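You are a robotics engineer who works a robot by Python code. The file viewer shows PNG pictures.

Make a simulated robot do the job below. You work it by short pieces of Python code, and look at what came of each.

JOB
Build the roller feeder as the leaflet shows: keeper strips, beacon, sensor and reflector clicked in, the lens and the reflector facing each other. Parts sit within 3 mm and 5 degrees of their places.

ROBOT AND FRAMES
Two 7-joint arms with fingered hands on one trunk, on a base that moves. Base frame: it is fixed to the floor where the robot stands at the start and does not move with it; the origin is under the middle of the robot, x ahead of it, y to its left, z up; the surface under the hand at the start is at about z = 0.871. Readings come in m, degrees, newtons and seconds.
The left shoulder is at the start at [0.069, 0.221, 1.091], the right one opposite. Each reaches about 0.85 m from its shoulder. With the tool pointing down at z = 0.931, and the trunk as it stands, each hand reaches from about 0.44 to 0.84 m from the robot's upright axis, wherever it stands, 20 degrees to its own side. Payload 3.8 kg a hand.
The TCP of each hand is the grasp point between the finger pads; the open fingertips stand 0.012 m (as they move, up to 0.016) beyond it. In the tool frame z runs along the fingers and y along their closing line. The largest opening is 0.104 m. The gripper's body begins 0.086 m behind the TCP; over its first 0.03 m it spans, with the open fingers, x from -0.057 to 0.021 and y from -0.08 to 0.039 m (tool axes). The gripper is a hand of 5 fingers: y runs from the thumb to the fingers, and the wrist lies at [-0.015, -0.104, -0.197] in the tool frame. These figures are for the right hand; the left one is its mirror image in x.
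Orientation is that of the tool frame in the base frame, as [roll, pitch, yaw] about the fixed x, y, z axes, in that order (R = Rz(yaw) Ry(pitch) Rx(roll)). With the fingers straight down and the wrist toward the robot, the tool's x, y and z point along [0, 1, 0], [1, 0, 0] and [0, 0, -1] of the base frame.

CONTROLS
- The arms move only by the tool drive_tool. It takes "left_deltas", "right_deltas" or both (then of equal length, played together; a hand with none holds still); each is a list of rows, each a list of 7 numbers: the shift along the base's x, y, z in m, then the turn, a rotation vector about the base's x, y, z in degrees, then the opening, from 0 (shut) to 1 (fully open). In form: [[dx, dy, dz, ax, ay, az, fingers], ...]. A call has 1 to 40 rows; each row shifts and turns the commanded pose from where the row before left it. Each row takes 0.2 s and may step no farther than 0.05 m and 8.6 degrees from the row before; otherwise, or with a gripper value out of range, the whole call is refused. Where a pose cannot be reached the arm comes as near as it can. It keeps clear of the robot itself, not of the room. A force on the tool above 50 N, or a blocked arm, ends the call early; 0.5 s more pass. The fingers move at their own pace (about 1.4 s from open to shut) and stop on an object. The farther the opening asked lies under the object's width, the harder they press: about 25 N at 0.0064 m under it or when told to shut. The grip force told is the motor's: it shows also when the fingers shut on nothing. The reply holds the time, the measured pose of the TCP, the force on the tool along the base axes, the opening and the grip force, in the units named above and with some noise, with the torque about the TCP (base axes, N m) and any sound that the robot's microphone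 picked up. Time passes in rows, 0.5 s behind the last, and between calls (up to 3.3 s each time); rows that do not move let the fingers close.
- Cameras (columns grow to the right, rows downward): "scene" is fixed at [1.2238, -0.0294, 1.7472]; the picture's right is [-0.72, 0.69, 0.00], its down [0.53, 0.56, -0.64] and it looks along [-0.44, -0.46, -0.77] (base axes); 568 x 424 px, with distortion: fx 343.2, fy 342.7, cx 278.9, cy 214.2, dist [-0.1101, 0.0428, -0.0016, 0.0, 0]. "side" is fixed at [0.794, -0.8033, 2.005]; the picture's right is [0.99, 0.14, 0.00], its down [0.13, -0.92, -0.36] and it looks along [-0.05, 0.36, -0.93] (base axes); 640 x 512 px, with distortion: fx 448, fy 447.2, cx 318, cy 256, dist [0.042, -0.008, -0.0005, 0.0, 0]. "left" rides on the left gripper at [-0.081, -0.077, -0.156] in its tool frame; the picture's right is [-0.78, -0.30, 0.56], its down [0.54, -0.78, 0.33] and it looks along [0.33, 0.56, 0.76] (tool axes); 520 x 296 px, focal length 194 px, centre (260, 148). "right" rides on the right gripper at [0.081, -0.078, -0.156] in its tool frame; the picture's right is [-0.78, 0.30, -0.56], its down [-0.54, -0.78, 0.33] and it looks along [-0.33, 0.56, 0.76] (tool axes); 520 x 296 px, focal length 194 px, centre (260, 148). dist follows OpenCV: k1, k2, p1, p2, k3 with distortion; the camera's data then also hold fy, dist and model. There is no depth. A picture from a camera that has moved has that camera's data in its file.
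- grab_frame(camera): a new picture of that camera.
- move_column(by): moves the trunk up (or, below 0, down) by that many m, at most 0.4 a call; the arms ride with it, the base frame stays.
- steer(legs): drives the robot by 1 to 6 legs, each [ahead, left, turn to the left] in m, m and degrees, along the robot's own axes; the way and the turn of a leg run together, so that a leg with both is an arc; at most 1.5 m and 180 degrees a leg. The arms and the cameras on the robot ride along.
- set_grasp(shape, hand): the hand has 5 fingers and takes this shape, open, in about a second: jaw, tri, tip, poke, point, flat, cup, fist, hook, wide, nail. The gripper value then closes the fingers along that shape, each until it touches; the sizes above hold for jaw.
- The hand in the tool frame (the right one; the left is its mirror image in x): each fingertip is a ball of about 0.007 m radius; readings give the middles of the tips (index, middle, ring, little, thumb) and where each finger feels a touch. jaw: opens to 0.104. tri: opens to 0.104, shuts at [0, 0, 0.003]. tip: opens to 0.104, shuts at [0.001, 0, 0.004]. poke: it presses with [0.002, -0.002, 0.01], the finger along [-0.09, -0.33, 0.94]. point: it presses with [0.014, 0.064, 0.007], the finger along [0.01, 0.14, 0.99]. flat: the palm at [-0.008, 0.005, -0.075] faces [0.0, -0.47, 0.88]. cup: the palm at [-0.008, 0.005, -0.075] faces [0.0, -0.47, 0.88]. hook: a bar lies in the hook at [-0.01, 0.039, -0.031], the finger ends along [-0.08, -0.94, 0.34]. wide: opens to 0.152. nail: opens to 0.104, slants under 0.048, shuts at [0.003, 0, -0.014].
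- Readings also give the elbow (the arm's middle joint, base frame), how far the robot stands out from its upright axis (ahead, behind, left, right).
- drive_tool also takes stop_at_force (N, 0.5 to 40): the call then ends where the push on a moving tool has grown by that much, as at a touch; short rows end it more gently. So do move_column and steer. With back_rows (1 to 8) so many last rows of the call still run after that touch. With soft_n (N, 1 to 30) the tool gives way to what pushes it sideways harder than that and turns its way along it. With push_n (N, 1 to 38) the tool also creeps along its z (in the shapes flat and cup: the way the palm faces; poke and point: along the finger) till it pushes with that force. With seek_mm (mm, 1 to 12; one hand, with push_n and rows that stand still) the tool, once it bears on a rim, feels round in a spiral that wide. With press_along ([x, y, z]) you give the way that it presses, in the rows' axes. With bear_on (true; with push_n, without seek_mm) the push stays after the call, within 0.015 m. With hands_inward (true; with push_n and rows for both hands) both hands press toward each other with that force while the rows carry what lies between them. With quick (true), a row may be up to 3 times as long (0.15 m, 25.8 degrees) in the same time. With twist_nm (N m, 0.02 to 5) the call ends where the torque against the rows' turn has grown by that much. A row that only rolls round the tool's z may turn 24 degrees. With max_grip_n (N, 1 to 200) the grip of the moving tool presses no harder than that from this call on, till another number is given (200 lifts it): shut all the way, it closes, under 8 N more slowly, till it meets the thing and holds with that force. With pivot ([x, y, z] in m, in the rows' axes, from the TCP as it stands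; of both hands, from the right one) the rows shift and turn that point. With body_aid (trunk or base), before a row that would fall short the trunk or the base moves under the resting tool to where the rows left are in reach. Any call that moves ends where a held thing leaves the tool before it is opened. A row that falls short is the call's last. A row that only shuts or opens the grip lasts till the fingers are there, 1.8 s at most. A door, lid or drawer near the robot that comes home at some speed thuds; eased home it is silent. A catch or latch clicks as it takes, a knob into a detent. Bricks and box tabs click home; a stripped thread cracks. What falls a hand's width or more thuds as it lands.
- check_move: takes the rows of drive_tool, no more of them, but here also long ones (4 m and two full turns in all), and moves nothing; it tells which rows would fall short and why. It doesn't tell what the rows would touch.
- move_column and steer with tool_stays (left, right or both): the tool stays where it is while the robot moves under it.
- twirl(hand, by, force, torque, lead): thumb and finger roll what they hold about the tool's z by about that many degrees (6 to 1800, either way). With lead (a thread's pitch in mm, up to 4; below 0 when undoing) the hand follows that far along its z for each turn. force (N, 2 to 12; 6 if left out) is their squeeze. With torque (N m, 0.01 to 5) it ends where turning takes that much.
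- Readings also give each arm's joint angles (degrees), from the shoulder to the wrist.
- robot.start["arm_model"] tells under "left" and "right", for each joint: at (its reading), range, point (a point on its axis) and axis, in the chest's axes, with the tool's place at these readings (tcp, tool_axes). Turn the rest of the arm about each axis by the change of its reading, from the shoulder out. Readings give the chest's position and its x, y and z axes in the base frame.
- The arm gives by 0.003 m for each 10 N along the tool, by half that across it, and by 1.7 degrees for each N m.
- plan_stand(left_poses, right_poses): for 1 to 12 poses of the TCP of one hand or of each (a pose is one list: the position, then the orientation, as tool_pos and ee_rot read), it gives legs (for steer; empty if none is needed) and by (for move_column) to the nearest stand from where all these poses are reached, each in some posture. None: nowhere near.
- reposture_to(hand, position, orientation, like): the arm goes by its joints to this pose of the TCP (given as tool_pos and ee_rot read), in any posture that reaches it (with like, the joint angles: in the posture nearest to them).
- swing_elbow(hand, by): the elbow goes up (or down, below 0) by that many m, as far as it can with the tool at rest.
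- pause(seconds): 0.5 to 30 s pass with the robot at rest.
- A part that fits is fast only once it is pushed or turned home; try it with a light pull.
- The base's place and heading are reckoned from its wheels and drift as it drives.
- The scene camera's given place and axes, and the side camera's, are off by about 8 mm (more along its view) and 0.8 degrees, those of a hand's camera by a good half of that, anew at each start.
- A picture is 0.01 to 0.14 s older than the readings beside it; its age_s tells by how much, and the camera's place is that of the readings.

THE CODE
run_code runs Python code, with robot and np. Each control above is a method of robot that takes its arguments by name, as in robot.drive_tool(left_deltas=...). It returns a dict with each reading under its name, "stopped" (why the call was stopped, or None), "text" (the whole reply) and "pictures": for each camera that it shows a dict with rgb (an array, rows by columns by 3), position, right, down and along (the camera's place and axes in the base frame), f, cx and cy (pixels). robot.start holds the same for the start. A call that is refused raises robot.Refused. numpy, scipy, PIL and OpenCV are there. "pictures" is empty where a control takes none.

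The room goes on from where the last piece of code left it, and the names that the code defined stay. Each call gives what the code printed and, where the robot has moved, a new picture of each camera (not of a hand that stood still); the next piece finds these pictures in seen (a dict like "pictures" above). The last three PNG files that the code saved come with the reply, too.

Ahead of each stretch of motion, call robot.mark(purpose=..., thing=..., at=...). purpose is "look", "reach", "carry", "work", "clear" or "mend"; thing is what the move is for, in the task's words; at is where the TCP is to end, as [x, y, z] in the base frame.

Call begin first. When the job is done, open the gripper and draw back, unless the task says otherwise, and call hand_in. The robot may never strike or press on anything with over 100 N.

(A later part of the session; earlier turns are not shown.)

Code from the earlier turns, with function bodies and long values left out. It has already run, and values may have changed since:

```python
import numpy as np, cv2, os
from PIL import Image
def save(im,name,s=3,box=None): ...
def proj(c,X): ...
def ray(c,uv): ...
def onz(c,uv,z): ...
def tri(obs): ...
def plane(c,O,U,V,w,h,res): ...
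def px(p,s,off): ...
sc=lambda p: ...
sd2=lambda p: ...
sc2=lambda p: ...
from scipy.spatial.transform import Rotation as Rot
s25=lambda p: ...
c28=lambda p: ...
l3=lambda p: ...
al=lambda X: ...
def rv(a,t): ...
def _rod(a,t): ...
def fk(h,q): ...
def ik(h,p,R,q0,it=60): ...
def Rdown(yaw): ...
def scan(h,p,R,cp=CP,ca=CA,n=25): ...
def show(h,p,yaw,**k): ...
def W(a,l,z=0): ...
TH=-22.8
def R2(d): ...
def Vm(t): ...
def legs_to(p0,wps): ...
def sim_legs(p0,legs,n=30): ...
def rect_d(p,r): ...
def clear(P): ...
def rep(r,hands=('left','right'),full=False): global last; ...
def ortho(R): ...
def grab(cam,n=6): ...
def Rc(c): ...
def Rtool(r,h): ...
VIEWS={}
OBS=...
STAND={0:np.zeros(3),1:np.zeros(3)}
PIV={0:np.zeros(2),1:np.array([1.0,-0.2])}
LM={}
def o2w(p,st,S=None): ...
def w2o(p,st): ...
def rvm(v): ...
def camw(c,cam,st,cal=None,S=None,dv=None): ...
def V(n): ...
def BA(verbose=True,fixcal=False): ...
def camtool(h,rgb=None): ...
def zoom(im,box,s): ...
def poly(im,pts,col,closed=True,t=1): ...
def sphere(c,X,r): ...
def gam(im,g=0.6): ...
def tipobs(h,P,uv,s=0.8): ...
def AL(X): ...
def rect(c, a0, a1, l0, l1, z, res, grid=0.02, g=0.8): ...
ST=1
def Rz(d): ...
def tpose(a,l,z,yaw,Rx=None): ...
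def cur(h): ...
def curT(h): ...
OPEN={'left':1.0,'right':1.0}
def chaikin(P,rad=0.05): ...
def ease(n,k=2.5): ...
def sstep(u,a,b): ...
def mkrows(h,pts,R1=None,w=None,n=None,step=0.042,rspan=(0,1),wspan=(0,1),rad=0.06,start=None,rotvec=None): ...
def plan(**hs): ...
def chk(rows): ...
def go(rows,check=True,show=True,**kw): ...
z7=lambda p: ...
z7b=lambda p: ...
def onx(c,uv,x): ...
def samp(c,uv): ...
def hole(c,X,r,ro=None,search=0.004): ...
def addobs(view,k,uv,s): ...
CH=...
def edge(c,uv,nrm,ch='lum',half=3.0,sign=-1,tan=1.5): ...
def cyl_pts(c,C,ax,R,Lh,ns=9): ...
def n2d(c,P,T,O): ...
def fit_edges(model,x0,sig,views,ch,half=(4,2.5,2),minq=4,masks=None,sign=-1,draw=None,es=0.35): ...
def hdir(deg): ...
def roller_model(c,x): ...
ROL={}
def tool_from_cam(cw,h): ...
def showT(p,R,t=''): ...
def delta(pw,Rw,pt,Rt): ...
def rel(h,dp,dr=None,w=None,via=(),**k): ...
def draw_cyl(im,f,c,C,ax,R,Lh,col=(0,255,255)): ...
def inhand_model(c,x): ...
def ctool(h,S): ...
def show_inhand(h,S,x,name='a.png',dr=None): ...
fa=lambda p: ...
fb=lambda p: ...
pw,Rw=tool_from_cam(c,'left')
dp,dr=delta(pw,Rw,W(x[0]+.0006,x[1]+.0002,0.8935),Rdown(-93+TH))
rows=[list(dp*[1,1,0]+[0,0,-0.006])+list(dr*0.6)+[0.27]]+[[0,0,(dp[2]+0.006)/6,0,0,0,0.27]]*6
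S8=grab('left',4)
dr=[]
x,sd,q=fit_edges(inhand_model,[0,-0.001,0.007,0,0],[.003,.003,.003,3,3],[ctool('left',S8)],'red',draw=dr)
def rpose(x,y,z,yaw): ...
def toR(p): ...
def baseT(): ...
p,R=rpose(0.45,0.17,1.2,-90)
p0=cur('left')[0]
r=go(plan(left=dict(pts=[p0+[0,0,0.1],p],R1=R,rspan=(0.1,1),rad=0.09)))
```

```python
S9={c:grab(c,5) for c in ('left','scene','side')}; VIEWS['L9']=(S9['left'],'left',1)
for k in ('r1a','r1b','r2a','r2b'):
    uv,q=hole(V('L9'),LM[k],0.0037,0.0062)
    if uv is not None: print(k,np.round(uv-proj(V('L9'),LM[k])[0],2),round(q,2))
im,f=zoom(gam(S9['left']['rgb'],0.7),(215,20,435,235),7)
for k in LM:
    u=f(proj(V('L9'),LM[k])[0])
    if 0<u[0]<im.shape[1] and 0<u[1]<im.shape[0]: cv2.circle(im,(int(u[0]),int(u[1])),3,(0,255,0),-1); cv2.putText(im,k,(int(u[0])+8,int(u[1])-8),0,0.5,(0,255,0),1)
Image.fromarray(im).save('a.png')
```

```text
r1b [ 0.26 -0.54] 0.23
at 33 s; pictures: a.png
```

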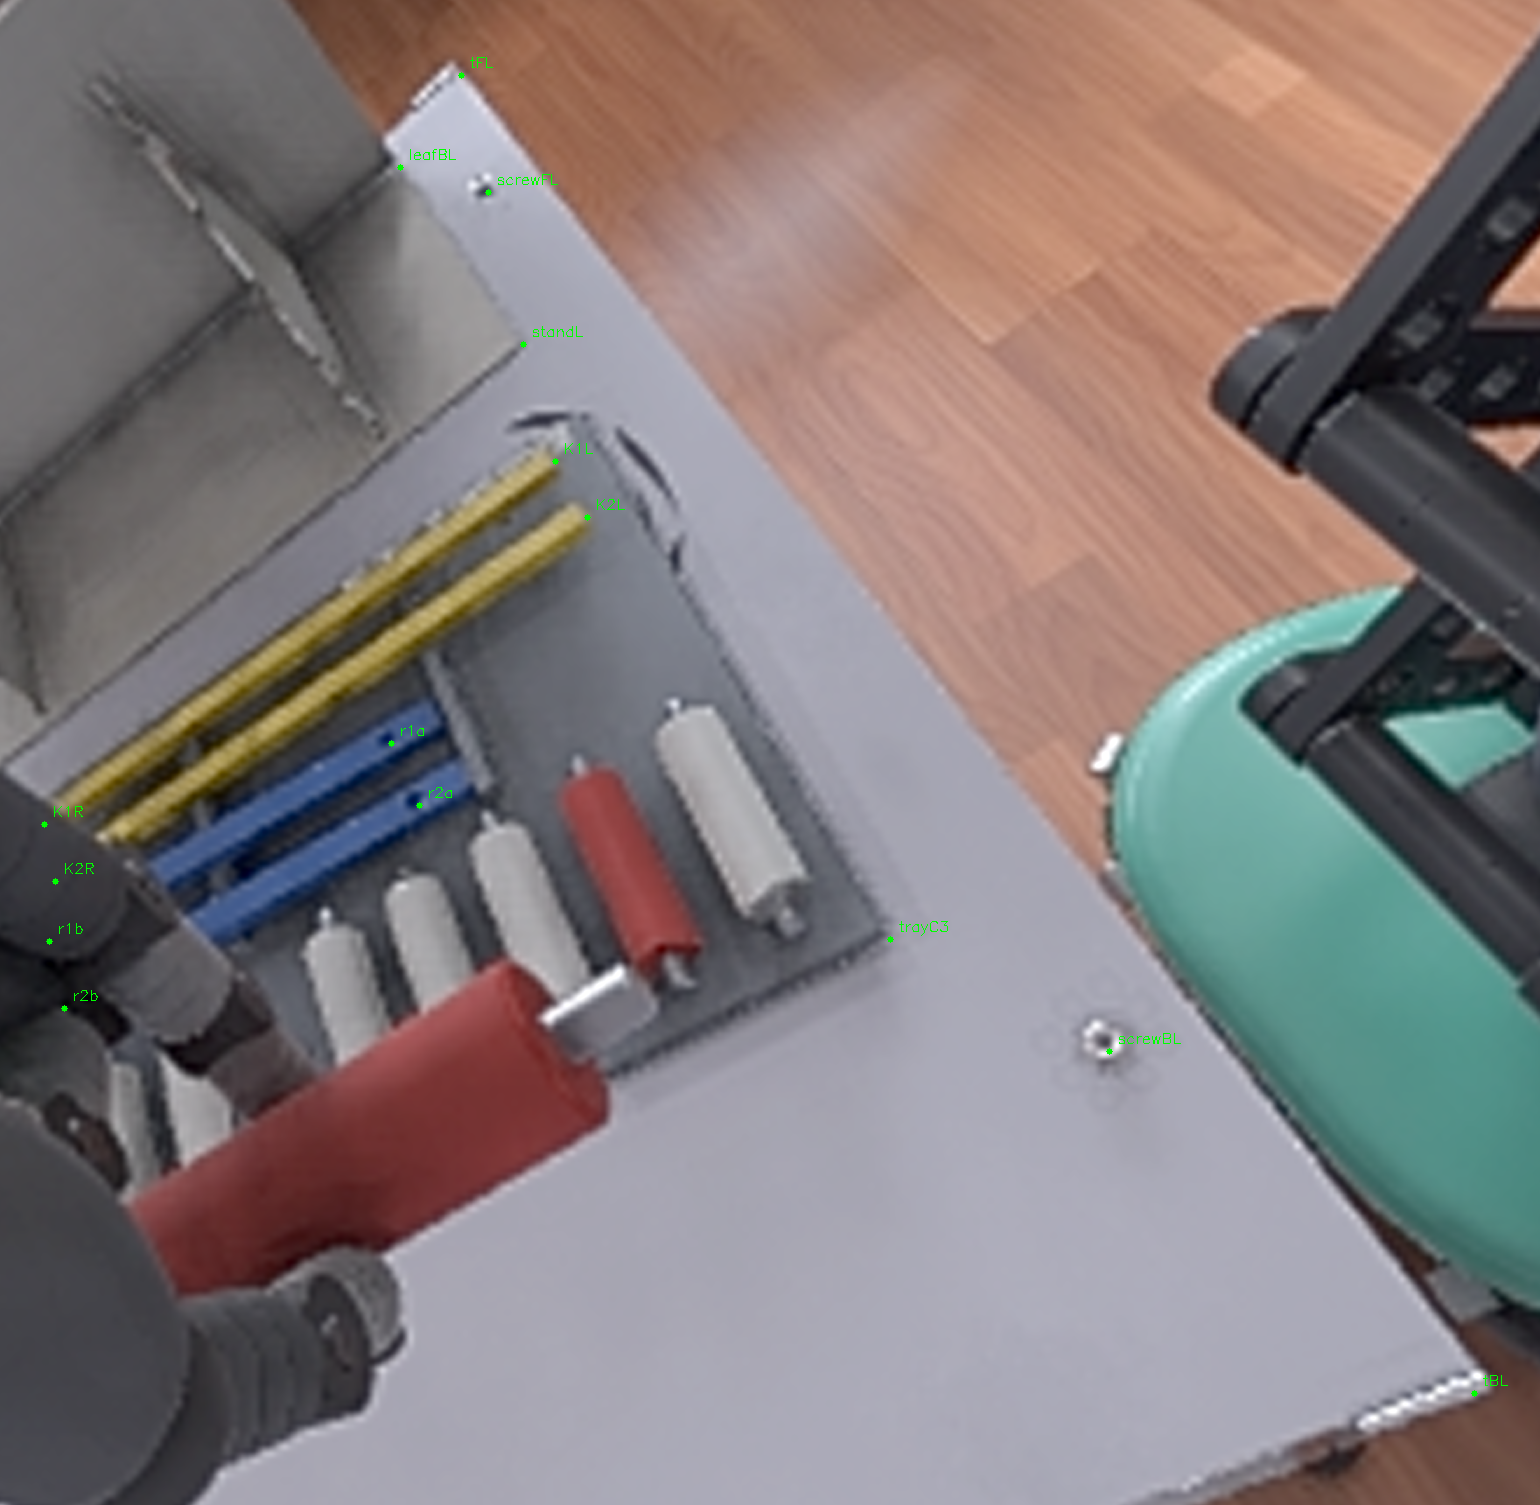

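```python
for k,p in dict(screwFL=(483,187),screwBL=(1102,1040),standL=(521,342),r1a=(386,738),r2a=(414,799),K1L=(548,453),K2L=(581,510)).items(): addobs('L9',k,px(p,7,(215,20)),0.45)
BA()
pw,Rw=tool_from_cam(V('L9'),'left'); showT(pw,Rw)
def cam_in_tool(c,pw,Rw):
    d=dict(c); d['position']=Rw.T@(c['position']-pw); d['right'],d['down'],d['along']=(Rw.T@Rc(c)).T; return d
vs=[ctool('left',S9['left'])]+[cam_in_tool(camw(S9[k],k,None),pw,Rw) for k in ('scene','side')]
dr=[]
for sel in ([0],[1],[0,1],[0,1,2]):
    x,sd,q=fit_edges(inhand_model,[0,-0.001,0.007,0,0],[.003,.003,.003,3,3],[vs[i] for i in sel],'red',draw=dr,minq=6); print(sel,x,sd,q)
ims=[]
for c,b,s in ((vs[0],(215,140,325,230),6),(vs[1],(165,270,231,351),20/3)):
    im,f=zoom(gam(c['rgb'],0.7),b,s); ax=np.array([1,np.tan(np.radians(x[3])),np.tan(np.radians(x[4]))])
    draw_cyl(im,f,c,np.array(x[:3]),ax,0.0129,0.0423); draw_cyl(im,f,c,np.array(x[:3]),ax,0.004,0.055,(255,255,0)); ims.append(im[:539])
Image.fromarray(np.hstack(ims)).save('a.png')
```

```text
rms 0.43327528601550563
side [2.1 2.3 2.9] [ 0.07 -0.27 -0.04] +- [4.2 4.  3. ] [0.19 0.19 0.2 ]
scene [ 0.5  2.3 -2.7] [-0.32  0.13 -0.44] +- [3.4 3.2 2.5] [0.15 0.19 0.21]
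left [ 3.9 -5.1 -3.6] [-0.29  0.32  0.36] +- [0.6 0.6 0.9] [0.1  0.12 0.15]
right [ 2.4 -0.4 -7.5] [-0.    0.11 -0.77] +- [0.8 1.  1.4] [0.18 0.16 0.14]
stand 1 [-24.7   0.2] -0.96
 a,l,z [1.1877 0.1727 1.2004] yaw 180.49 lean a,l [-0.35 -0.03]
[0] [-0.0037 -0.0003  0.0075 -0.8732 -0.9609] [0.0008 0.0006 0.0011 1.1943 2.2452] (0.1, 28)
[1] [-0.0002 -0.0006  0.0261 -1.2338  3.2213] [0.002  0.0003 0.0039 0.3394 1.2186] (0.11, 37)
[0, 1] [-0.0034  0.0007  0.0094 -0.8076 -1.3335] [0.0004 0.0001 0.0003 0.3336 0.7704] (0.21, 61)
[0, 1, 2] [-0.0032  0.0005  0.0091 -1.1322 -1.9675] [0.0003 0.0001 0.0003 0.2912 0.7043] (0.21, 64)
at 33 s; pictures: a.png
```

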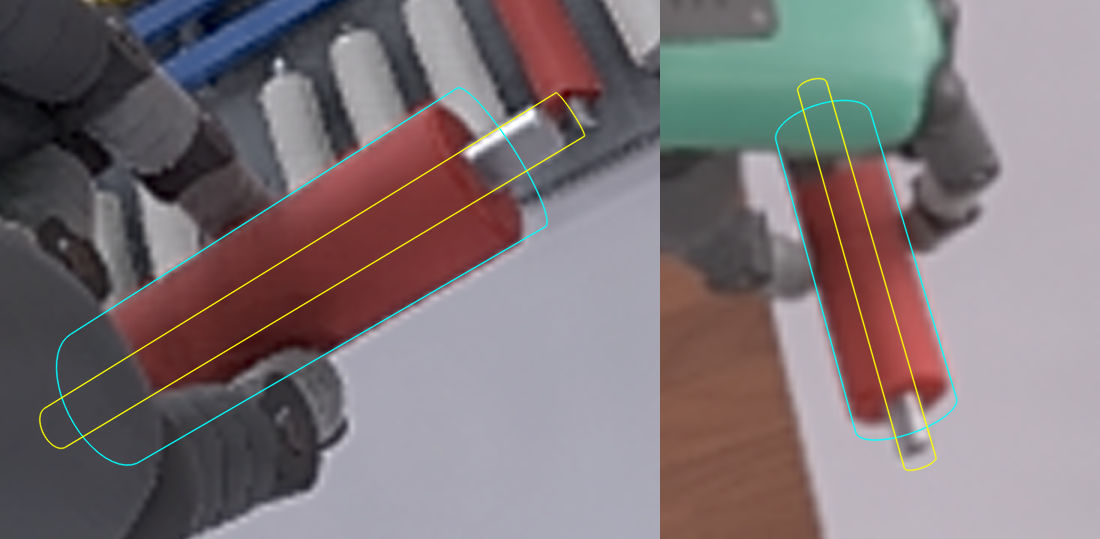

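```python
def cyl_pts2(c,C,ax,R,Lh,ns=9,near='low'):
    ax=ax/np.linalg.norm(ax); d=c['position']-C; al_=d@ax; d=d-al_*ax; D=np.linalg.norm(d); e1=d/D; e2=np.cross(ax,e1)
    ph=np.arccos(R/D); P=[];T=[];O=[]
    for s in(1,-1):
        o=np.cos(ph)*e1+s*np.sin(ph)*e2
        for u in np.linspace(-.85,.85,ns): P.append(C+o*R+ax*u*Lh);T.append(ax);O.append(o)
    for s in (-1,1):
        low=(near=='low' and s*al_>Lh)
        for a in (-1.1,-.9,-.7,.7,.9,1.1):
            o=(-1 if low else 1)*np.cos(a)*e1+np.sin(a)*e2; P.append(C+o*R+ax*s*Lh);T.append(np.cross(ax,o));O.append(ax*s)
    return np.array(P),np.array(T),np.array(O)
def inhand_model(c,x): 
    ax=np.array([1,np.tan(np.radians(x[3])),np.tan(np.radians(x[4]))]); return cyl_pts2(c,np.array(x[:3]),ax,0.0129,0.0423,ns=15)
for S in (S8,S9['left']):
    print(fit_edges(inhand_model,[0,-0.001,0.0065,0,0],[.003,.002,.001,3,2],[ctool('left',S)],'red',minq=6))
def newstand(pivT=None):
    "after a drive: new stand that starts from the old drift"
    global ST
    old=ST; ST=max(STAND)+1; bx,by,bh=last['robot x, y, heading']
    PIV[ST]=np.array([bx,by])+R2(bh)@[0.5,0]; STAND[ST]=np.r_[o2w(np.r_[PIV[ST],0],old)[:2]-PIV[ST],STAND[old][2]]
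def drive(wps):
    b=baseT(); lg=legs_to(b,wps); cl=clear(sim_legs(b,lg)); print('legs',np.round(lg,3).tolist(),'clear',cl.min().round(3))
    r=robot.steer(legs=lg); rep(r,[]); newstand(); print('base',baseT()); return r
robot.mark(purpose='reach',thing='second red roller',at=list(tpose(1.0,0.184,0.897,-93)[0]))
r=drive([(1.145,0.622,-90)])
r=robot.set_grasp(shape='tip',hand='right'); rep(r); OPEN['right']=1.0
S10={c:grab(c,4) for c in ('left','right')}
```

```text
(array([ 0.0007, -0.0007,  0.0069,  0.538 ,  0.8307]), array([0.0003, 0.0004, 0.0008, 0.8798, 1.6722]), (0.07, 26))
(array([ 0.0009, -0.0004,  0.0072, -0.2517,  0.2583]), array([0.0003, 0.0004, 0.0008, 0.858 , 1.6107]), (0.11, 26))
legs [[-0.002, 0.133, -0.437]] clear 0.05
t=34.9 stopped=None
 left_touch: [[-0.0005, 0.0111, 0.0042], None, None, None, [0.0002, -0.0151, 0.0033]]
base [  1.1457   0.6246 -89.8634]
t=35.8 stopped=None
 left: p=[1.3099, -0.3458, 1.2005] rot=[179.7, 0.0, -111.7] F=[1.1, 0.7, -0.5] T=[0.0, 0.0, 0.0] w=0.0195 g=8.6 q=[91.8, 50.0, -53.4, 91.7, 116.6, -97.2, -39.1] el=[1.6312, -0.2481, 1.2115]
 right: p=[0.7496, -0.0553, 1.1844] rot=[-180.0, 0.0, -21.5] F=[0.0, -0.8, -0.3] T=[-0.01, 0.0, -0.01] w=0.102 g=0.1 q=[21.6, 66.9, 33.2, 112.6, 73.5, -108.2, 9.3] el=[0.8237, 0.2403, 1.1183]
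 left_touch: [[-0.0004, 0.0103, 0.0039], None, None, None, [-0.0004, -0.0151, 0.003]]
at 36 s; pictures: scene, right, left, side
```

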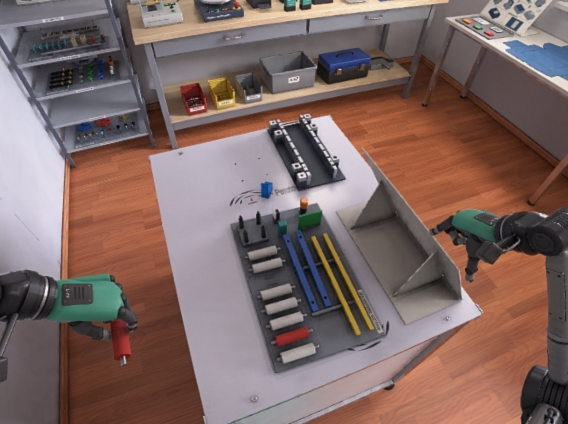

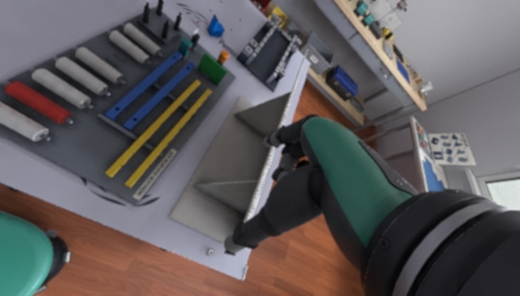

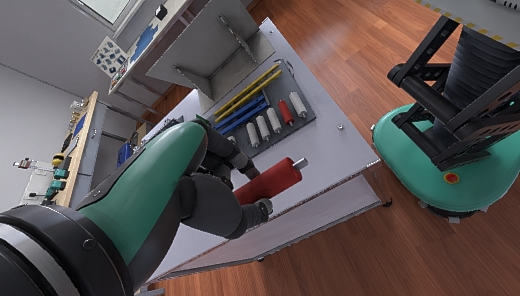

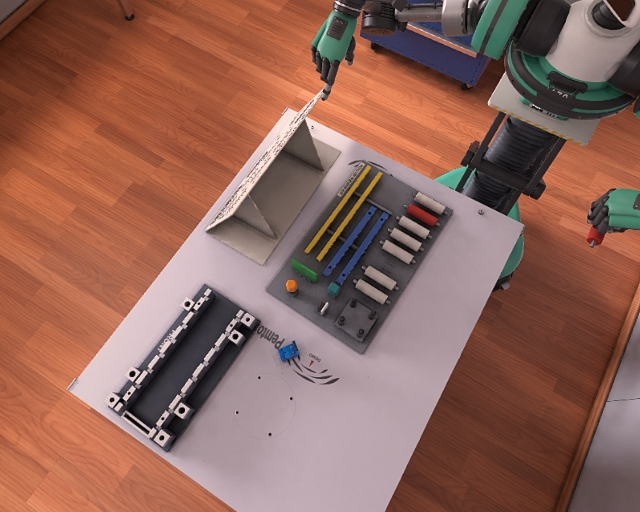

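```python
def bar_pts(P,Q,w,m=0.008,st=0.003):
    d=Q-P; L=np.linalg.norm(d); d=d/L; e=np.cross([0,0,1],d); e/=np.linalg.norm(e)
    u,v=np.meshgrid(np.arange(-2*m,L+2*m,st),np.arange(-w/2-m,w/2+m+1e-9,st)); u=u.ravel(); v=v.ravel()
    ins=(u>0)&(u<L)&(np.abs(v)<w/2); return P+u[:,None]*d+v[:,None]*e,np.where(ins,1.,-0.5)
def coarse(names,sets,rng=0.05,rot=3,piv=None):
    st=VIEWS[names[0]][2]; piv=np.mean(np.vstack([s[0] for s in sets]),0)*[1,1,0]
    cams=[V(n) for n in names]; ims=[{ch:cv2.GaussianBlur((c['rgb'].astype(np.float32)@CH[ch]).astype(np.float32),(0,0),0.8) for ch in {s[2] for s in sets}} for c in cams]
    def score(d):
        R=Rz(d[2]); t=0
        for P,w,ch in sets:
            Q=(P-piv)@R.T+piv+[d[0],d[1],0]
            for c,im in zip(cams,ims):
                uv=np.round(proj(c,Q)).astype(int); ok=(uv[:,0]>=0)&(uv[:,0]<520)&(uv[:,1]>=0)&(uv[:,1]<296)&((Q-c['position'])@c['along']>0.03)
                if ok.sum()>10:
                    v=im[ch][uv[ok,1],uv[ok,0]]; ww=w[ok]; t+=((v-v.mean())*ww).sum()
        return t
    best=np.zeros(3)
    for sp,sr,n,m in ((0.005,1.5,int(rng/0.005),int(rot/1.5)),(0.0015,0.5,3,3),(0.0005,0.15,2,2)):
        cand=[best+[i*sp,j*sp,k*sr] for i in range(-n,n+1) for j in range(-n,n+1) for k in range(-m,m+1)]
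        best=cand[int(np.argmax([score(d) for d in cand]))]
    # things appear moved by best -> move the stand by its inverse
    pv=np.r_[PIV[st],0]; pw=o2w(pv,st); pn=Rz(-best[2])@(pw-piv-[best[0],best[1],0])+piv
    STAND[st]=np.r_[(pn-pv)[:2],STAND[st][2]-np.radians(best[2])]; print('coarse shift',np.round(best,4))
def traysets():
    s=[]
    for k in PRESENT:
        if k in('K1','K2'): s.append(bar_pts(LM[k+'L'],LM[k+'R'],0.014)+('yel',))
        if k in('r1','r2'):
            a,b=LM[k+'a'],LM[k+'b']; d=(b-a)/np.linalg.norm(b-a); s.append(bar_pts(a-0.02*d,b+0.02*d,0.018)+('blue',))
    return s
PRESENT=['K1','K2','r1','r2']
HR={k:(0.0037,0.0062) for k in ('r1a','r1b','r2a','r2b')}
def holes(n,keys,search=0.004,qmin=0.8,sig=0.3):
    c=V(n); got=[]
    for k in keys:
        if (LM[k]-c['position'])@c['along']<0.05: continue
        uv,q=hole(c,LM[k],*HR[k],search=search)
        if uv is not None and q>qmin: addobs(n,k,uv,sig); got.append((k,np.round(uv-proj(c,LM[k])[0],1).tolist()))
    print(n,'holes',got); return len(got)
def overlay(n,box,s,name='a.png',keys=None):
    c=V(n); im,f=zoom(gam(c['rgb'],0.7),box,s)
    for k in keys or LM:
        if (LM[k]-c['position'])@c['along']<0.05: continue
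        u=f(proj(c,LM[k])[0])
        if 0<u[0]<im.shape[1] and 0<u[1]<im.shape[0]: cv2.circle(im,(int(u[0]),int(u[1])),2,(0,255,0),-1); cv2.putText(im,k,(int(u[0])+8,int(u[1])-8),0,0.45,(0,255,0),1)
    if name: Image.fromarray(im).save(name)
    return im,f
VIEWS['R10']=(S10['right'],'right',ST); VIEWS['L10']=(S10['left'],'left',ST)
coarse(['R10','L10'],traysets(),rng=0.02)
holes('R10',list(HR)); holes('L10',list(HR))
overlay('R10',(0,0,320,290),4.5);
```

```text
coarse shift [0.0025 0.001  0.    ]
R10 holes [('r1a', [0.7, -0.1]), ('r1b', [0.4, 0.3]), ('r2a', [0.7, -0.1]), ('r2b', [0.5, 0.2])]
L10 holes [('r1b', [-0.8, 0.2])]
at 36 s; pictures: a.png
```

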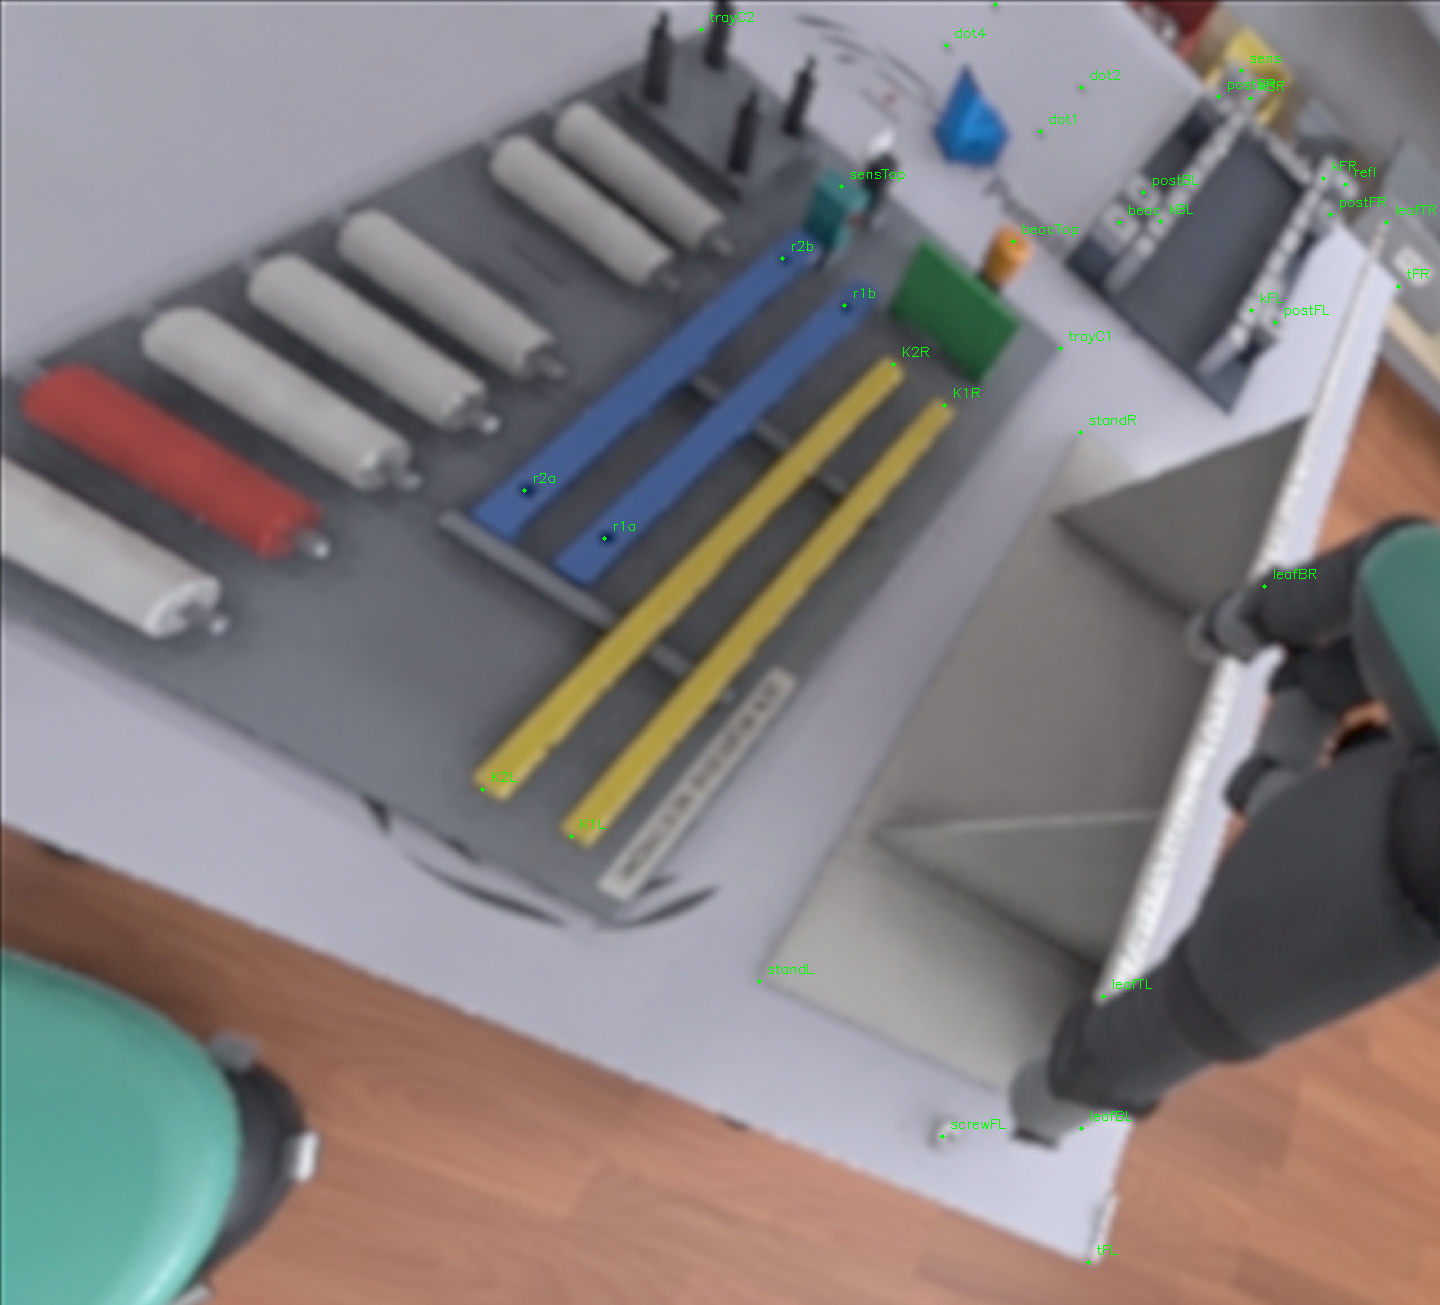

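```python
for k,p in dict(screwFL=(943,1135),standL=(762,978),standR=(1081,432)).items(): addobs('R10',k,px(p,4.5,(0,0)),0.6)
BA(False); print(baseT(),curT('right'))
def simarm(h,rows):
    cp=np.array(last['chest position']); ca=np.array(last['chest axes']).T; q=np.array(last[h+'_joint angles']); p,R=cur(h); out=[]
    for row in rows:
        p=p+row[:3]; R=Rot.from_rotvec(row[3:6],degrees=True).as_matrix()@R
        q,e,pts=ik(h,ca.T@(p-cp),ca.T@R,q); out.append(AL(o2w([cp+ca@pts[3],cp+ca@pts[5]],ST)))
    out=np.array(out); TL,TR=AL(LM['leafTL']),AL(LM['leafTR'])
    seg=np.concatenate([out[:,0]*(1-t)+out[:,1]*t for t in np.linspace(0,1,8)])
    ls=np.array([[0.508+(0.657-0.508)*s,-0.158+0.42*u,0.87+0.263*s] for s in np.linspace(0,1,14) for u in np.linspace(0,1,22)])
    d=lambda P:np.linalg.norm(P[:,None]-ls[None],axis=2).min().round(3)
    print(' sim',h,'elbow end',out[-1,0].round(3),'min z',out[:,0,2].min().round(3),'leaflet dist elbow',d(out[:,0]),'forearm',d(seg),'q',q.round(0))
x=ROL[7]; p,R=tpose(x[0],x[1],0.985,-92.9)
rows=plan(right=dict(pts=[tpose(0.86,0.21,1.19,0)[0],p+[0,0,0.06],p],R1=R,w=0.27,rad=0.1)); simarm('right',rows['right'])
r=go(rows); print(AL(o2w(r['right_elbow'],ST)),r['right_fingertips'])
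```

```text
[  1.1435   0.625  -89.7883] [  0.6888   0.2347   1.1844 -89.5883]
 sim right elbow end [0.711 0.43  1.08 ] min z 1.08 leaflet dist elbow 0.167 forearm 0.164 q [ 51.  51. -49. 132.  38. -95.  64.]
13 rows: every row is in reach
t=38.9 stopped=None
 right: p=[1.0221, -0.2184, 0.9831] rot=[-179.9, 0.1, -24.7] F=[-0.9, -0.1, -0.1] T=[-0.03, -0.01, -0.05] w=0.0258 g=0.0 q=[-41.6, 134.8, 40.3, 132.1, 59.9, -56.7, 97.1] el=[0.8554, 0.091, 1.3387]
 left_touch: [[0.0002, 0.0104, 0.0041], None, None, None, [-0.0009, -0.0153, 0.0022]]
 right joints allow a turn about the tool's z of: [60.0, -40.0]
  table right [  1.0025   0.1851   0.9831 -92.7884]
[0.7324 0.4099 1.3387] [[0.0017, 0.0162, 0.0029], [-0.0091, -0.0038, -0.0483], [-0.0253, -0.0069, -0.0565], [-0.0362, -0.0083, -0.0613], [-0.0006, -0.0168, 0.0017]]
at 39 s; pictures: scene, right, side
```

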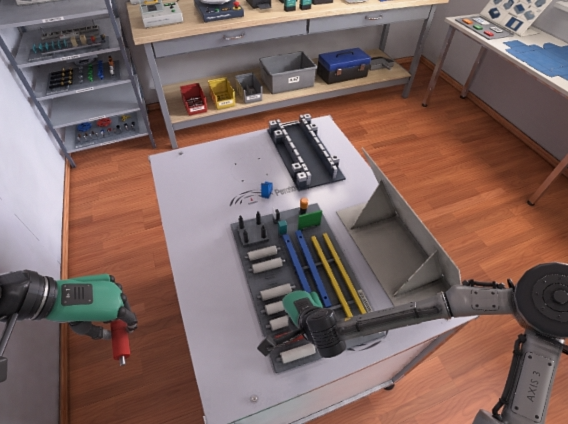

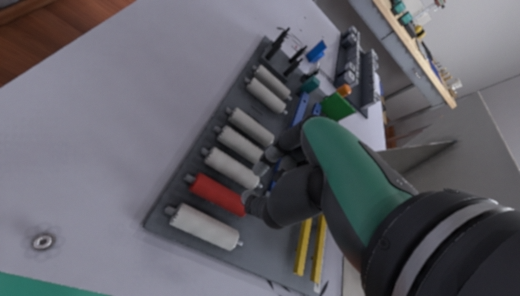

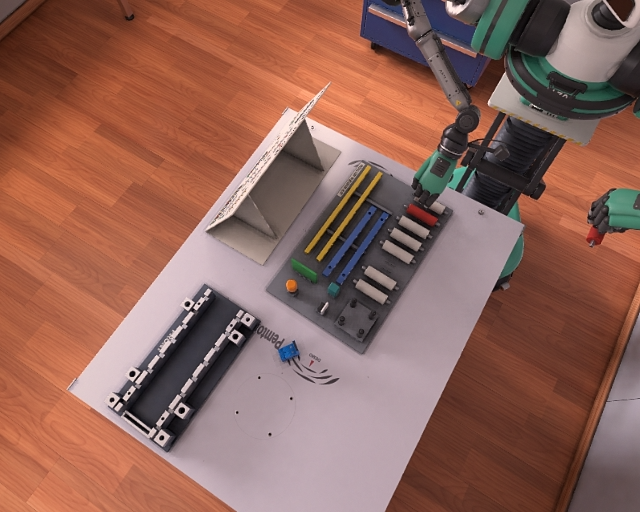

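```python
S11=grab('right',6); VIEWS['R11']=(S11,'right',ST)
def handmask(h,S=None):
    "True where the picture is not covered by the hand (generous outline)"
    m=np.zeros((296,520),np.uint8); P=np.array([[0,200],[60,196],[150,130],[200,112],[240,128],[262,150],[262,175],[240,182],[275,192],[280,222],[235,246],[180,232],[140,296],[0,296]])
    if h=='right': P[:,0]=519-P[:,0]+3
    cv2.fillPoly(m,[P],1)
    return lambda uv:m[np.clip(uv[:,1].astype(int),0,295),np.clip(uv[:,0].astype(int),0,519)]==0
def roller_obs(n,ids,sig=0.35,verbose=True):
    c=V(n); cam=VIEWS[n][1]; mk=[handmask(cam) if cam in('left','right') else None]; out=[]
    for i in ids:
        red=i in(3,7); x0=ROL[i].copy(); x0[4:]=[0.0129,0.0423]
        md=lambda c,x:cyl_pts2(c,W(*x[:3]),hdir(x[3]),x[4],x[5],near='up')
        if red: md=lambda c,x:cyl_pts2(c,W(*x[:3]),hdir(x[3]),x[4],x[5],near='low')
        x,sd,q=fit_edges(md,x0,[.004,.004,1e-6,2,.0002,.0004],[c],'red' if red else 'lum',masks=mk)
        if q[1]>=18 and sd[0]<0.0008 and sd[1]<0.0006 and q[0]<0.3:
            for e,s in (('a',-1),('b',1)):
                P=W(*x[:3])+s*0.035*hdir(x[3]); k=f'rol{i}{e}'; addobs(n,k,proj(c,P)[0],sig)
                if k not in LM: LM[k]=P
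            out.append((i,np.round((x-x0)[:2]*1e3,1).tolist(),round(x[3]-x0[3],1)))
    if verbose: print(n,out)
def upd_rollers(ids):
    for i in ids:
        a,b=AL(LM[f'rol{i}a']),AL(LM[f'rol{i}b']); ROL[i][:3]=(a+b)/2; ROL[i][3]=np.degrees(np.arctan2((b-a)[1],(b-a)[0]))
for n in ('side','scene','L2','L3'): roller_obs(n,range(1,9))
for n in ('L4',): roller_obs(n,range(1,6))
for n in ('L9','R10','R11'): roller_obs(n,[1,2,4,5,6,7,8])
roller_obs('R2',[3,4,5])
im,f=overlay('R11',(20,40,330,280),4.5,None)
for i in (1,2,4,5,6,7,8): x=ROL[i]; draw_cyl(im,f,V('R11'),W(*x[:3]),hdir(x[3]),0.0129,0.0423)
Image.fromarray(im).save('a.png')
im,f=zoom(gam(S11['rgb'],0.5),(230,125,310,235),9); ct=camtool('right')
for X in ([0,0.021,0.0036],[0,-0.0215,0.003]): poly(im,f(sphere(ct,np.array(X),0.007)),(255,255,0))
Image.fromarray(im).save('b.png')
```

```text
side [(1, [-1.3, 0.1], np.float64(0.0)), (2, [-1.5, -0.0], np.float64(0.2)), (3, [-1.5, 0.2], np.float64(0.1)), (4, [-1.7, -0.1], np.float64(0.1)), (5, [-1.5, -0.3], np.float64(0.0)), (6, [-1.6, -0.1], np.float64(0.3)), (7, [-1.8, 0.1], np.float64(0.1)), (8, [-1.3, -0.3], np.float64(0.1))]
scene [(1, [-1.3, -1.4], np.float64(-0.1)), (2, [-1.6, -1.2], np.float64(-0.1)), (3, [-2.0, -1.6], np.float64(-0.2)), (4, [-1.6, -1.6], np.float64(0.0)), (5, [-1.6, -1.6], np.float64(0.1)), (6, [-1.6, -1.4], np.float64(0.2)), (7, [-2.6, -1.5], np.float64(0.2)), (8, [-1.8, -1.7], np.float64(0.1))]
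L2 [(1, [-2.9, -0.9], np.float64(-0.7)), (2, [-2.5, -1.0], np.float64(-0.7)), (3, [-0.7, -1.3], np.float64(0.0)), (4, [-1.9, -1.1], np.float64(-0.2)), (5, [-2.6, -1.2], np.float64(0.2)), (6, [-2.1, -1.0], np.float64(-0.2)), (7, [-1.0, -1.0], np.float64(-0.1)), (8, [-2.5, -0.7], np.float64(-0.0))]
L3 [(1, [-1.7, -0.9], np.float64(0.6)), (2, [-1.6, -1.0], np.float64(0.4)), (3, [1.0, -1.0], np.float64(-0.0)), (4, [-1.7, -0.8], np.float64(0.1)), (5, [-3.0, -0.7], np.float64(-0.1))]
L4 [(4, [-2.0, -1.6], np.float64(-0.1)), (5, [-1.3, -1.8], np.float64(0.3))]
L9 [(6, [0.5, -0.5], np.float64(2.3)), (7, [-3.2, -1.4], np.float64(0.4)), (8, [-1.1, -1.4], np.float64(0.3))]
R10 [(1, [-2.5, -1.4], np.float64(-0.1)), (2, [-2.9, -0.5], np.float64(0.0)), (4, [-3.2, -0.5], np.float64(0.4)), (5, [-3.4, -1.3], np.float64(-0.0)), (6, [-3.0, -1.1], np.float64(0.3)), (7, [-1.7, -1.3], np.float64(0.3))]
R11 [(1, [-0.3, -5.0], np.float64(-0.9)), (2, [-0.6, -3.0], np.float64(0.1)), (4, [-0.4, -1.3], np.float64(-0.1)), (5, [0.8, -2.1], np.float64(0.5)), (6, [-0.6, -2.0], np.float64(-0.3)), (7, [-1.8, -1.7], np.float64(0.4)), (8, [-1.1, -1.6], np.float64(-0.0))]
R2 [(3, [2.3, -1.9], np.float64(0.2))]
at 39 s; pictures: a.png, b.png
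```

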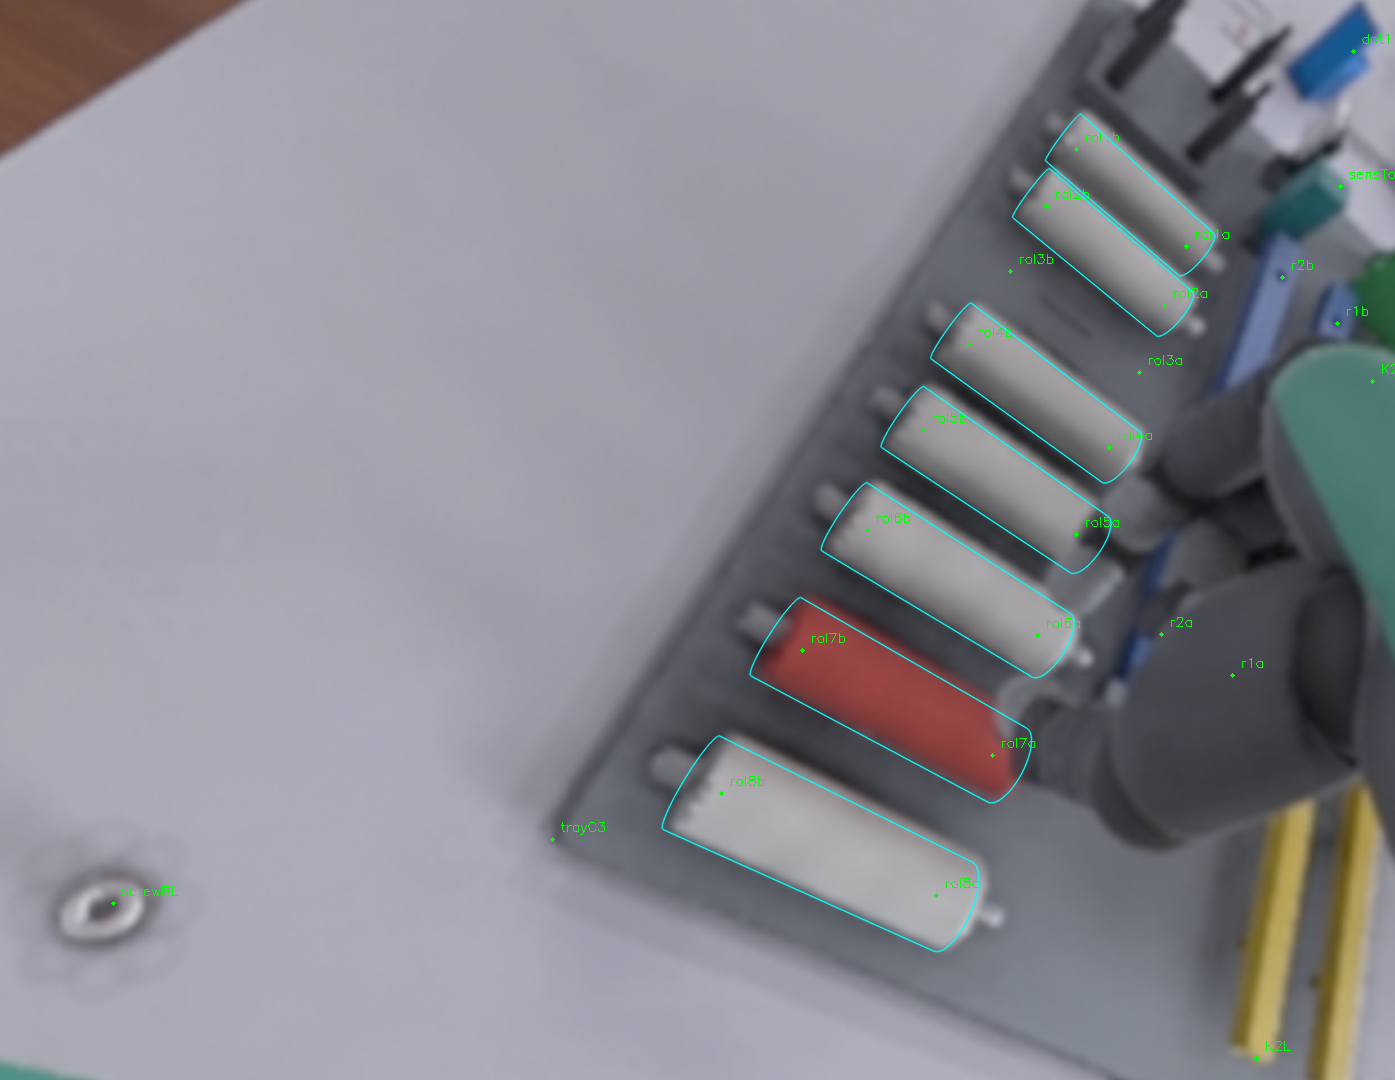

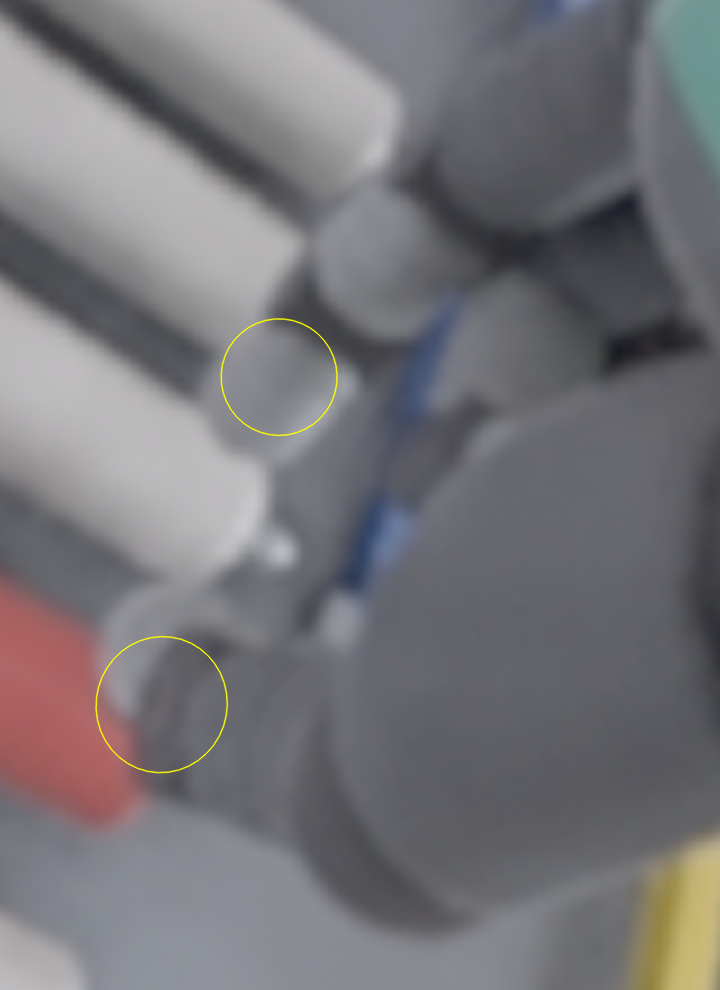

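```python
OBS[:]=[o for o in OBS if not(o[1][:4] in('rol3','rol7') and o[0] not in('side','scene'))]
addobs('R11','screwBL',px((103,909),4.5,(20,40)),0.6)
holes('R11',['r2b'])
tipobs('right',[0.0008,0.0165,0.003],px((262,402),9,(230,125)),1.0); tipobs('right',[-0.0003,-0.0168,0.002],px((168,652),9,(230,125)),1.0)
BA(); upd_rollers(range(1,9))
for i in ROL: print(i,ROL[i])
pw,Rw=tool_from_cam(V('R11'),'right'); showT(pw,Rw,'vis'); print(curT('right'))
x=ROL[7]
dp,dr=delta(pw,Rw,W(x[0],x[1],0.917),Rdown(-92.85+TH)); print(dp,dr)
r=go(plan(right=rel('right',dp,dr,step=0.025))); print(r['right_fingertips'])
S12=grab('right',5); VIEWS['R12']=(S12,'right',ST)
roller_obs('R12',[2,4,5,6,8]); BA(False); upd_rollers(range(1,9))
pw,Rw=tool_from_cam(V('R12'),'right'); showT(pw,Rw,'vis'); print(ROL[7])
im,f=zoom(gam(S12['rgb'],0.55),(170,110,320,270),6)
for i in (6,7,8): x=ROL[i]; draw_cyl(im,f,V('R12'),W(*x[:3]),hdir(x[3]),0.0129,0.0423)
for X in np.array(r['right_fingertips'])[[0,4]]: poly(im,f(sphere(camtool('right'),X,0.007)),(255,255,0))
Image.fromarray(im).save('a.png')
```

```text
R11 holes [('r2b', [-0.5, -0.6])]
rms 0.5124530422133167
side [3.2 5.4 4.1] [ 0.19 -0.31  0.01] +- [4.  3.8 2.5] [0.18 0.18 0.19]
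scene [ 0.3  3.8 -3.1] [-0.26  0.12 -0.45] +- [3.1 2.9 2.1] [0.13 0.18 0.2 ]
left [ 3.8 -5.1 -3.3] [-0.29  0.34  0.35] +- [0.6 0.5 0.9] [0.09 0.1  0.13]
right [ 3.   0.  -7.4] [ 0.03  0.05 -0.67] +- [0.6 0.8 1.1] [0.15 0.12 0.12]
stand 1 [-24.1   0.5] -0.96
stand 2 [-27.7  -0.5] -0.92
1 [ 0.9867 -0.0807  0.8907 -2.6752  0.013   0.0422]
2 [ 0.9888 -0.0368  0.8903 -2.8278  0.0131  0.042 ]
3 [ 0.9908  0.0074  0.8908 -2.8673  0.0128  0.0425]
4 [ 0.9933  0.0513  0.8892 -2.8121  0.0131  0.0417]
5 [ 0.9953  0.0953  0.8894 -2.568   0.0131  0.0419]
6 [ 0.9975  0.1393  0.8896 -2.5861  0.013   0.0423]
7 [ 0.999   0.1835  0.8906 -2.85    0.0127  0.0424]
8 [ 1.0013  0.2276  0.8888 -3.0257  0.013   0.0425]
vis a,l,z [1.001  0.1851 0.9847] yaw -92.85 lean a,l [-0.17 -0.01]
[  1.0025   0.1859   0.9831 -92.8185]
[-0.0024 -0.0007 -0.0677] [-0.0569 -0.1584 -0.002 ]
4 rows: every row is in reach
t=40.2 stopped=None
 right: p=[1.0193, -0.2184, 0.9172] rot=[-179.9, 0.0, -24.7] F=[0.2, 0.7, -0.4] T=[-0.02, 0.03, 0.0] w=0.0262 g=0.0 q=[-52.2, 137.7, 37.6, 129.5, 46.2, -55.1, 106.4] el=[0.8534, 0.0618, 1.3089]
 left_touch: [[0.0004, 0.0107, 0.0044], None, None, None, [0.0004, -0.0156, 0.0033]]
 right joints allow a turn about the tool's z of: [40.0, -50.0]
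  table right [  0.9999   0.1848   0.9172 -92.8183]
[[-0.0005, 0.0209, 0.0043], [-0.0087, -0.0041, -0.0476], [-0.0246, -0.0069, -0.0549], [-0.0362, -0.0083, -0.0613], [0.0001, -0.0211, 0.0032]]
R12 [(2, [-2.1, -6.0], np.float64(-0.1)), (4, [0.6, -1.0], np.float64(-0.4)), (5, [1.5, -1.2], np.float64(0.0)), (8, [-0.2, -0.8], np.float64(0.4))]
vis a,l,z [0.9991 0.1841 0.9172] yaw -92.91 lean a,l [-0.17  0.02]
[ 0.999   0.1836  0.8908 -2.8493  0.0127  0.0424]
at 40 s; pictures: scene, right, side, a.png
```

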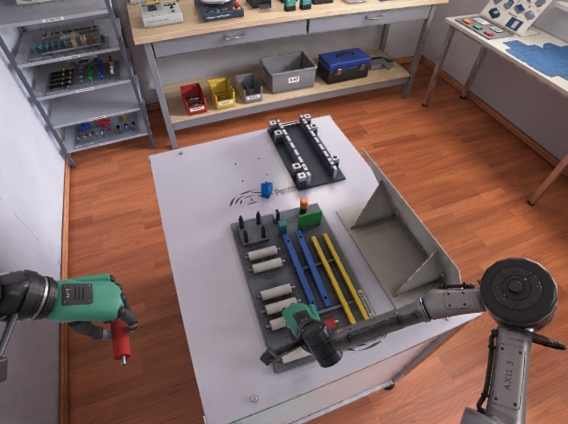

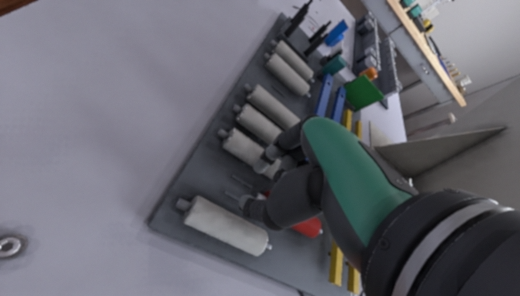

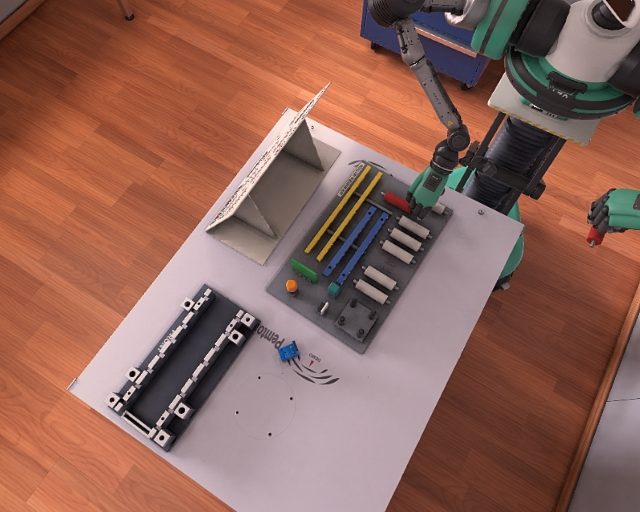

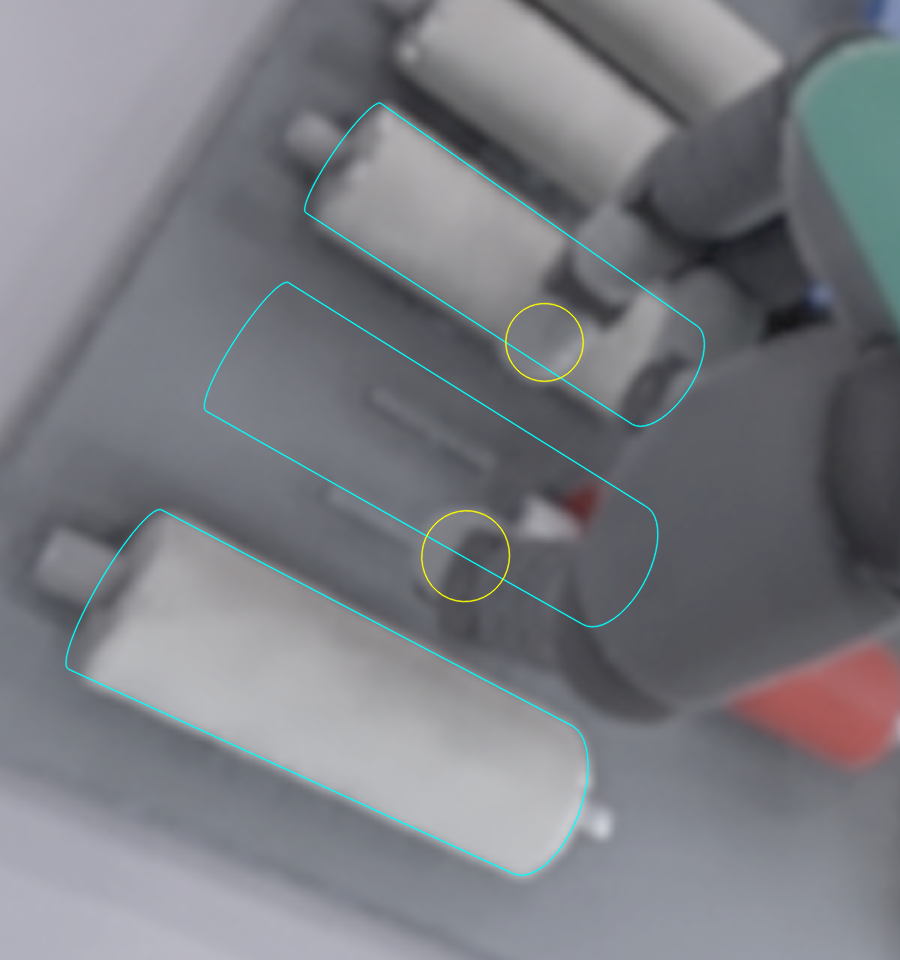

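```python
OBS[:]=[o for o in OBS if not(o[0] in('R12','R11') and o[1][:4] in('rol1','rol2'))]
BA(False); upd_rollers(range(1,9))
S13={c:grab(c,5) for c in ('side','scene','right')}
cs=[camw(S13[k],k,None) for k in ('side','scene')]
Image.fromarray(np.hstack([rect(c,0.76,1.08,-0.12,0.27,0.888,0.0006) for c in cs])).save('a.png')
md=lambda c,x:cyl_pts2(c,W(*x[:3]),hdir(x[3]),x[4],x[5],near='up')
pk=onz(cs[0],[[398,202]],0.888)[0]; print(AL(pk))
x,sd,q=fit_edges(md,[AL(pk)[0],AL(pk)[1],0.8885,-3,0.0128,0.0423],[.006,.006,.001,6,.0003,.0005],[cs[0]],'red',half=(4,3,2,2)); print(x,sd,q)
```

```text
[0.926  0.1865 0.888 ]
[ 0.9266  0.1873  0.8885 -2.0872  0.0126  0.0421] [0.0004 0.0006 0.001  0.6929 0.0002 0.0003] (0.08, 26)
at 40 s; pictures: a.png
```

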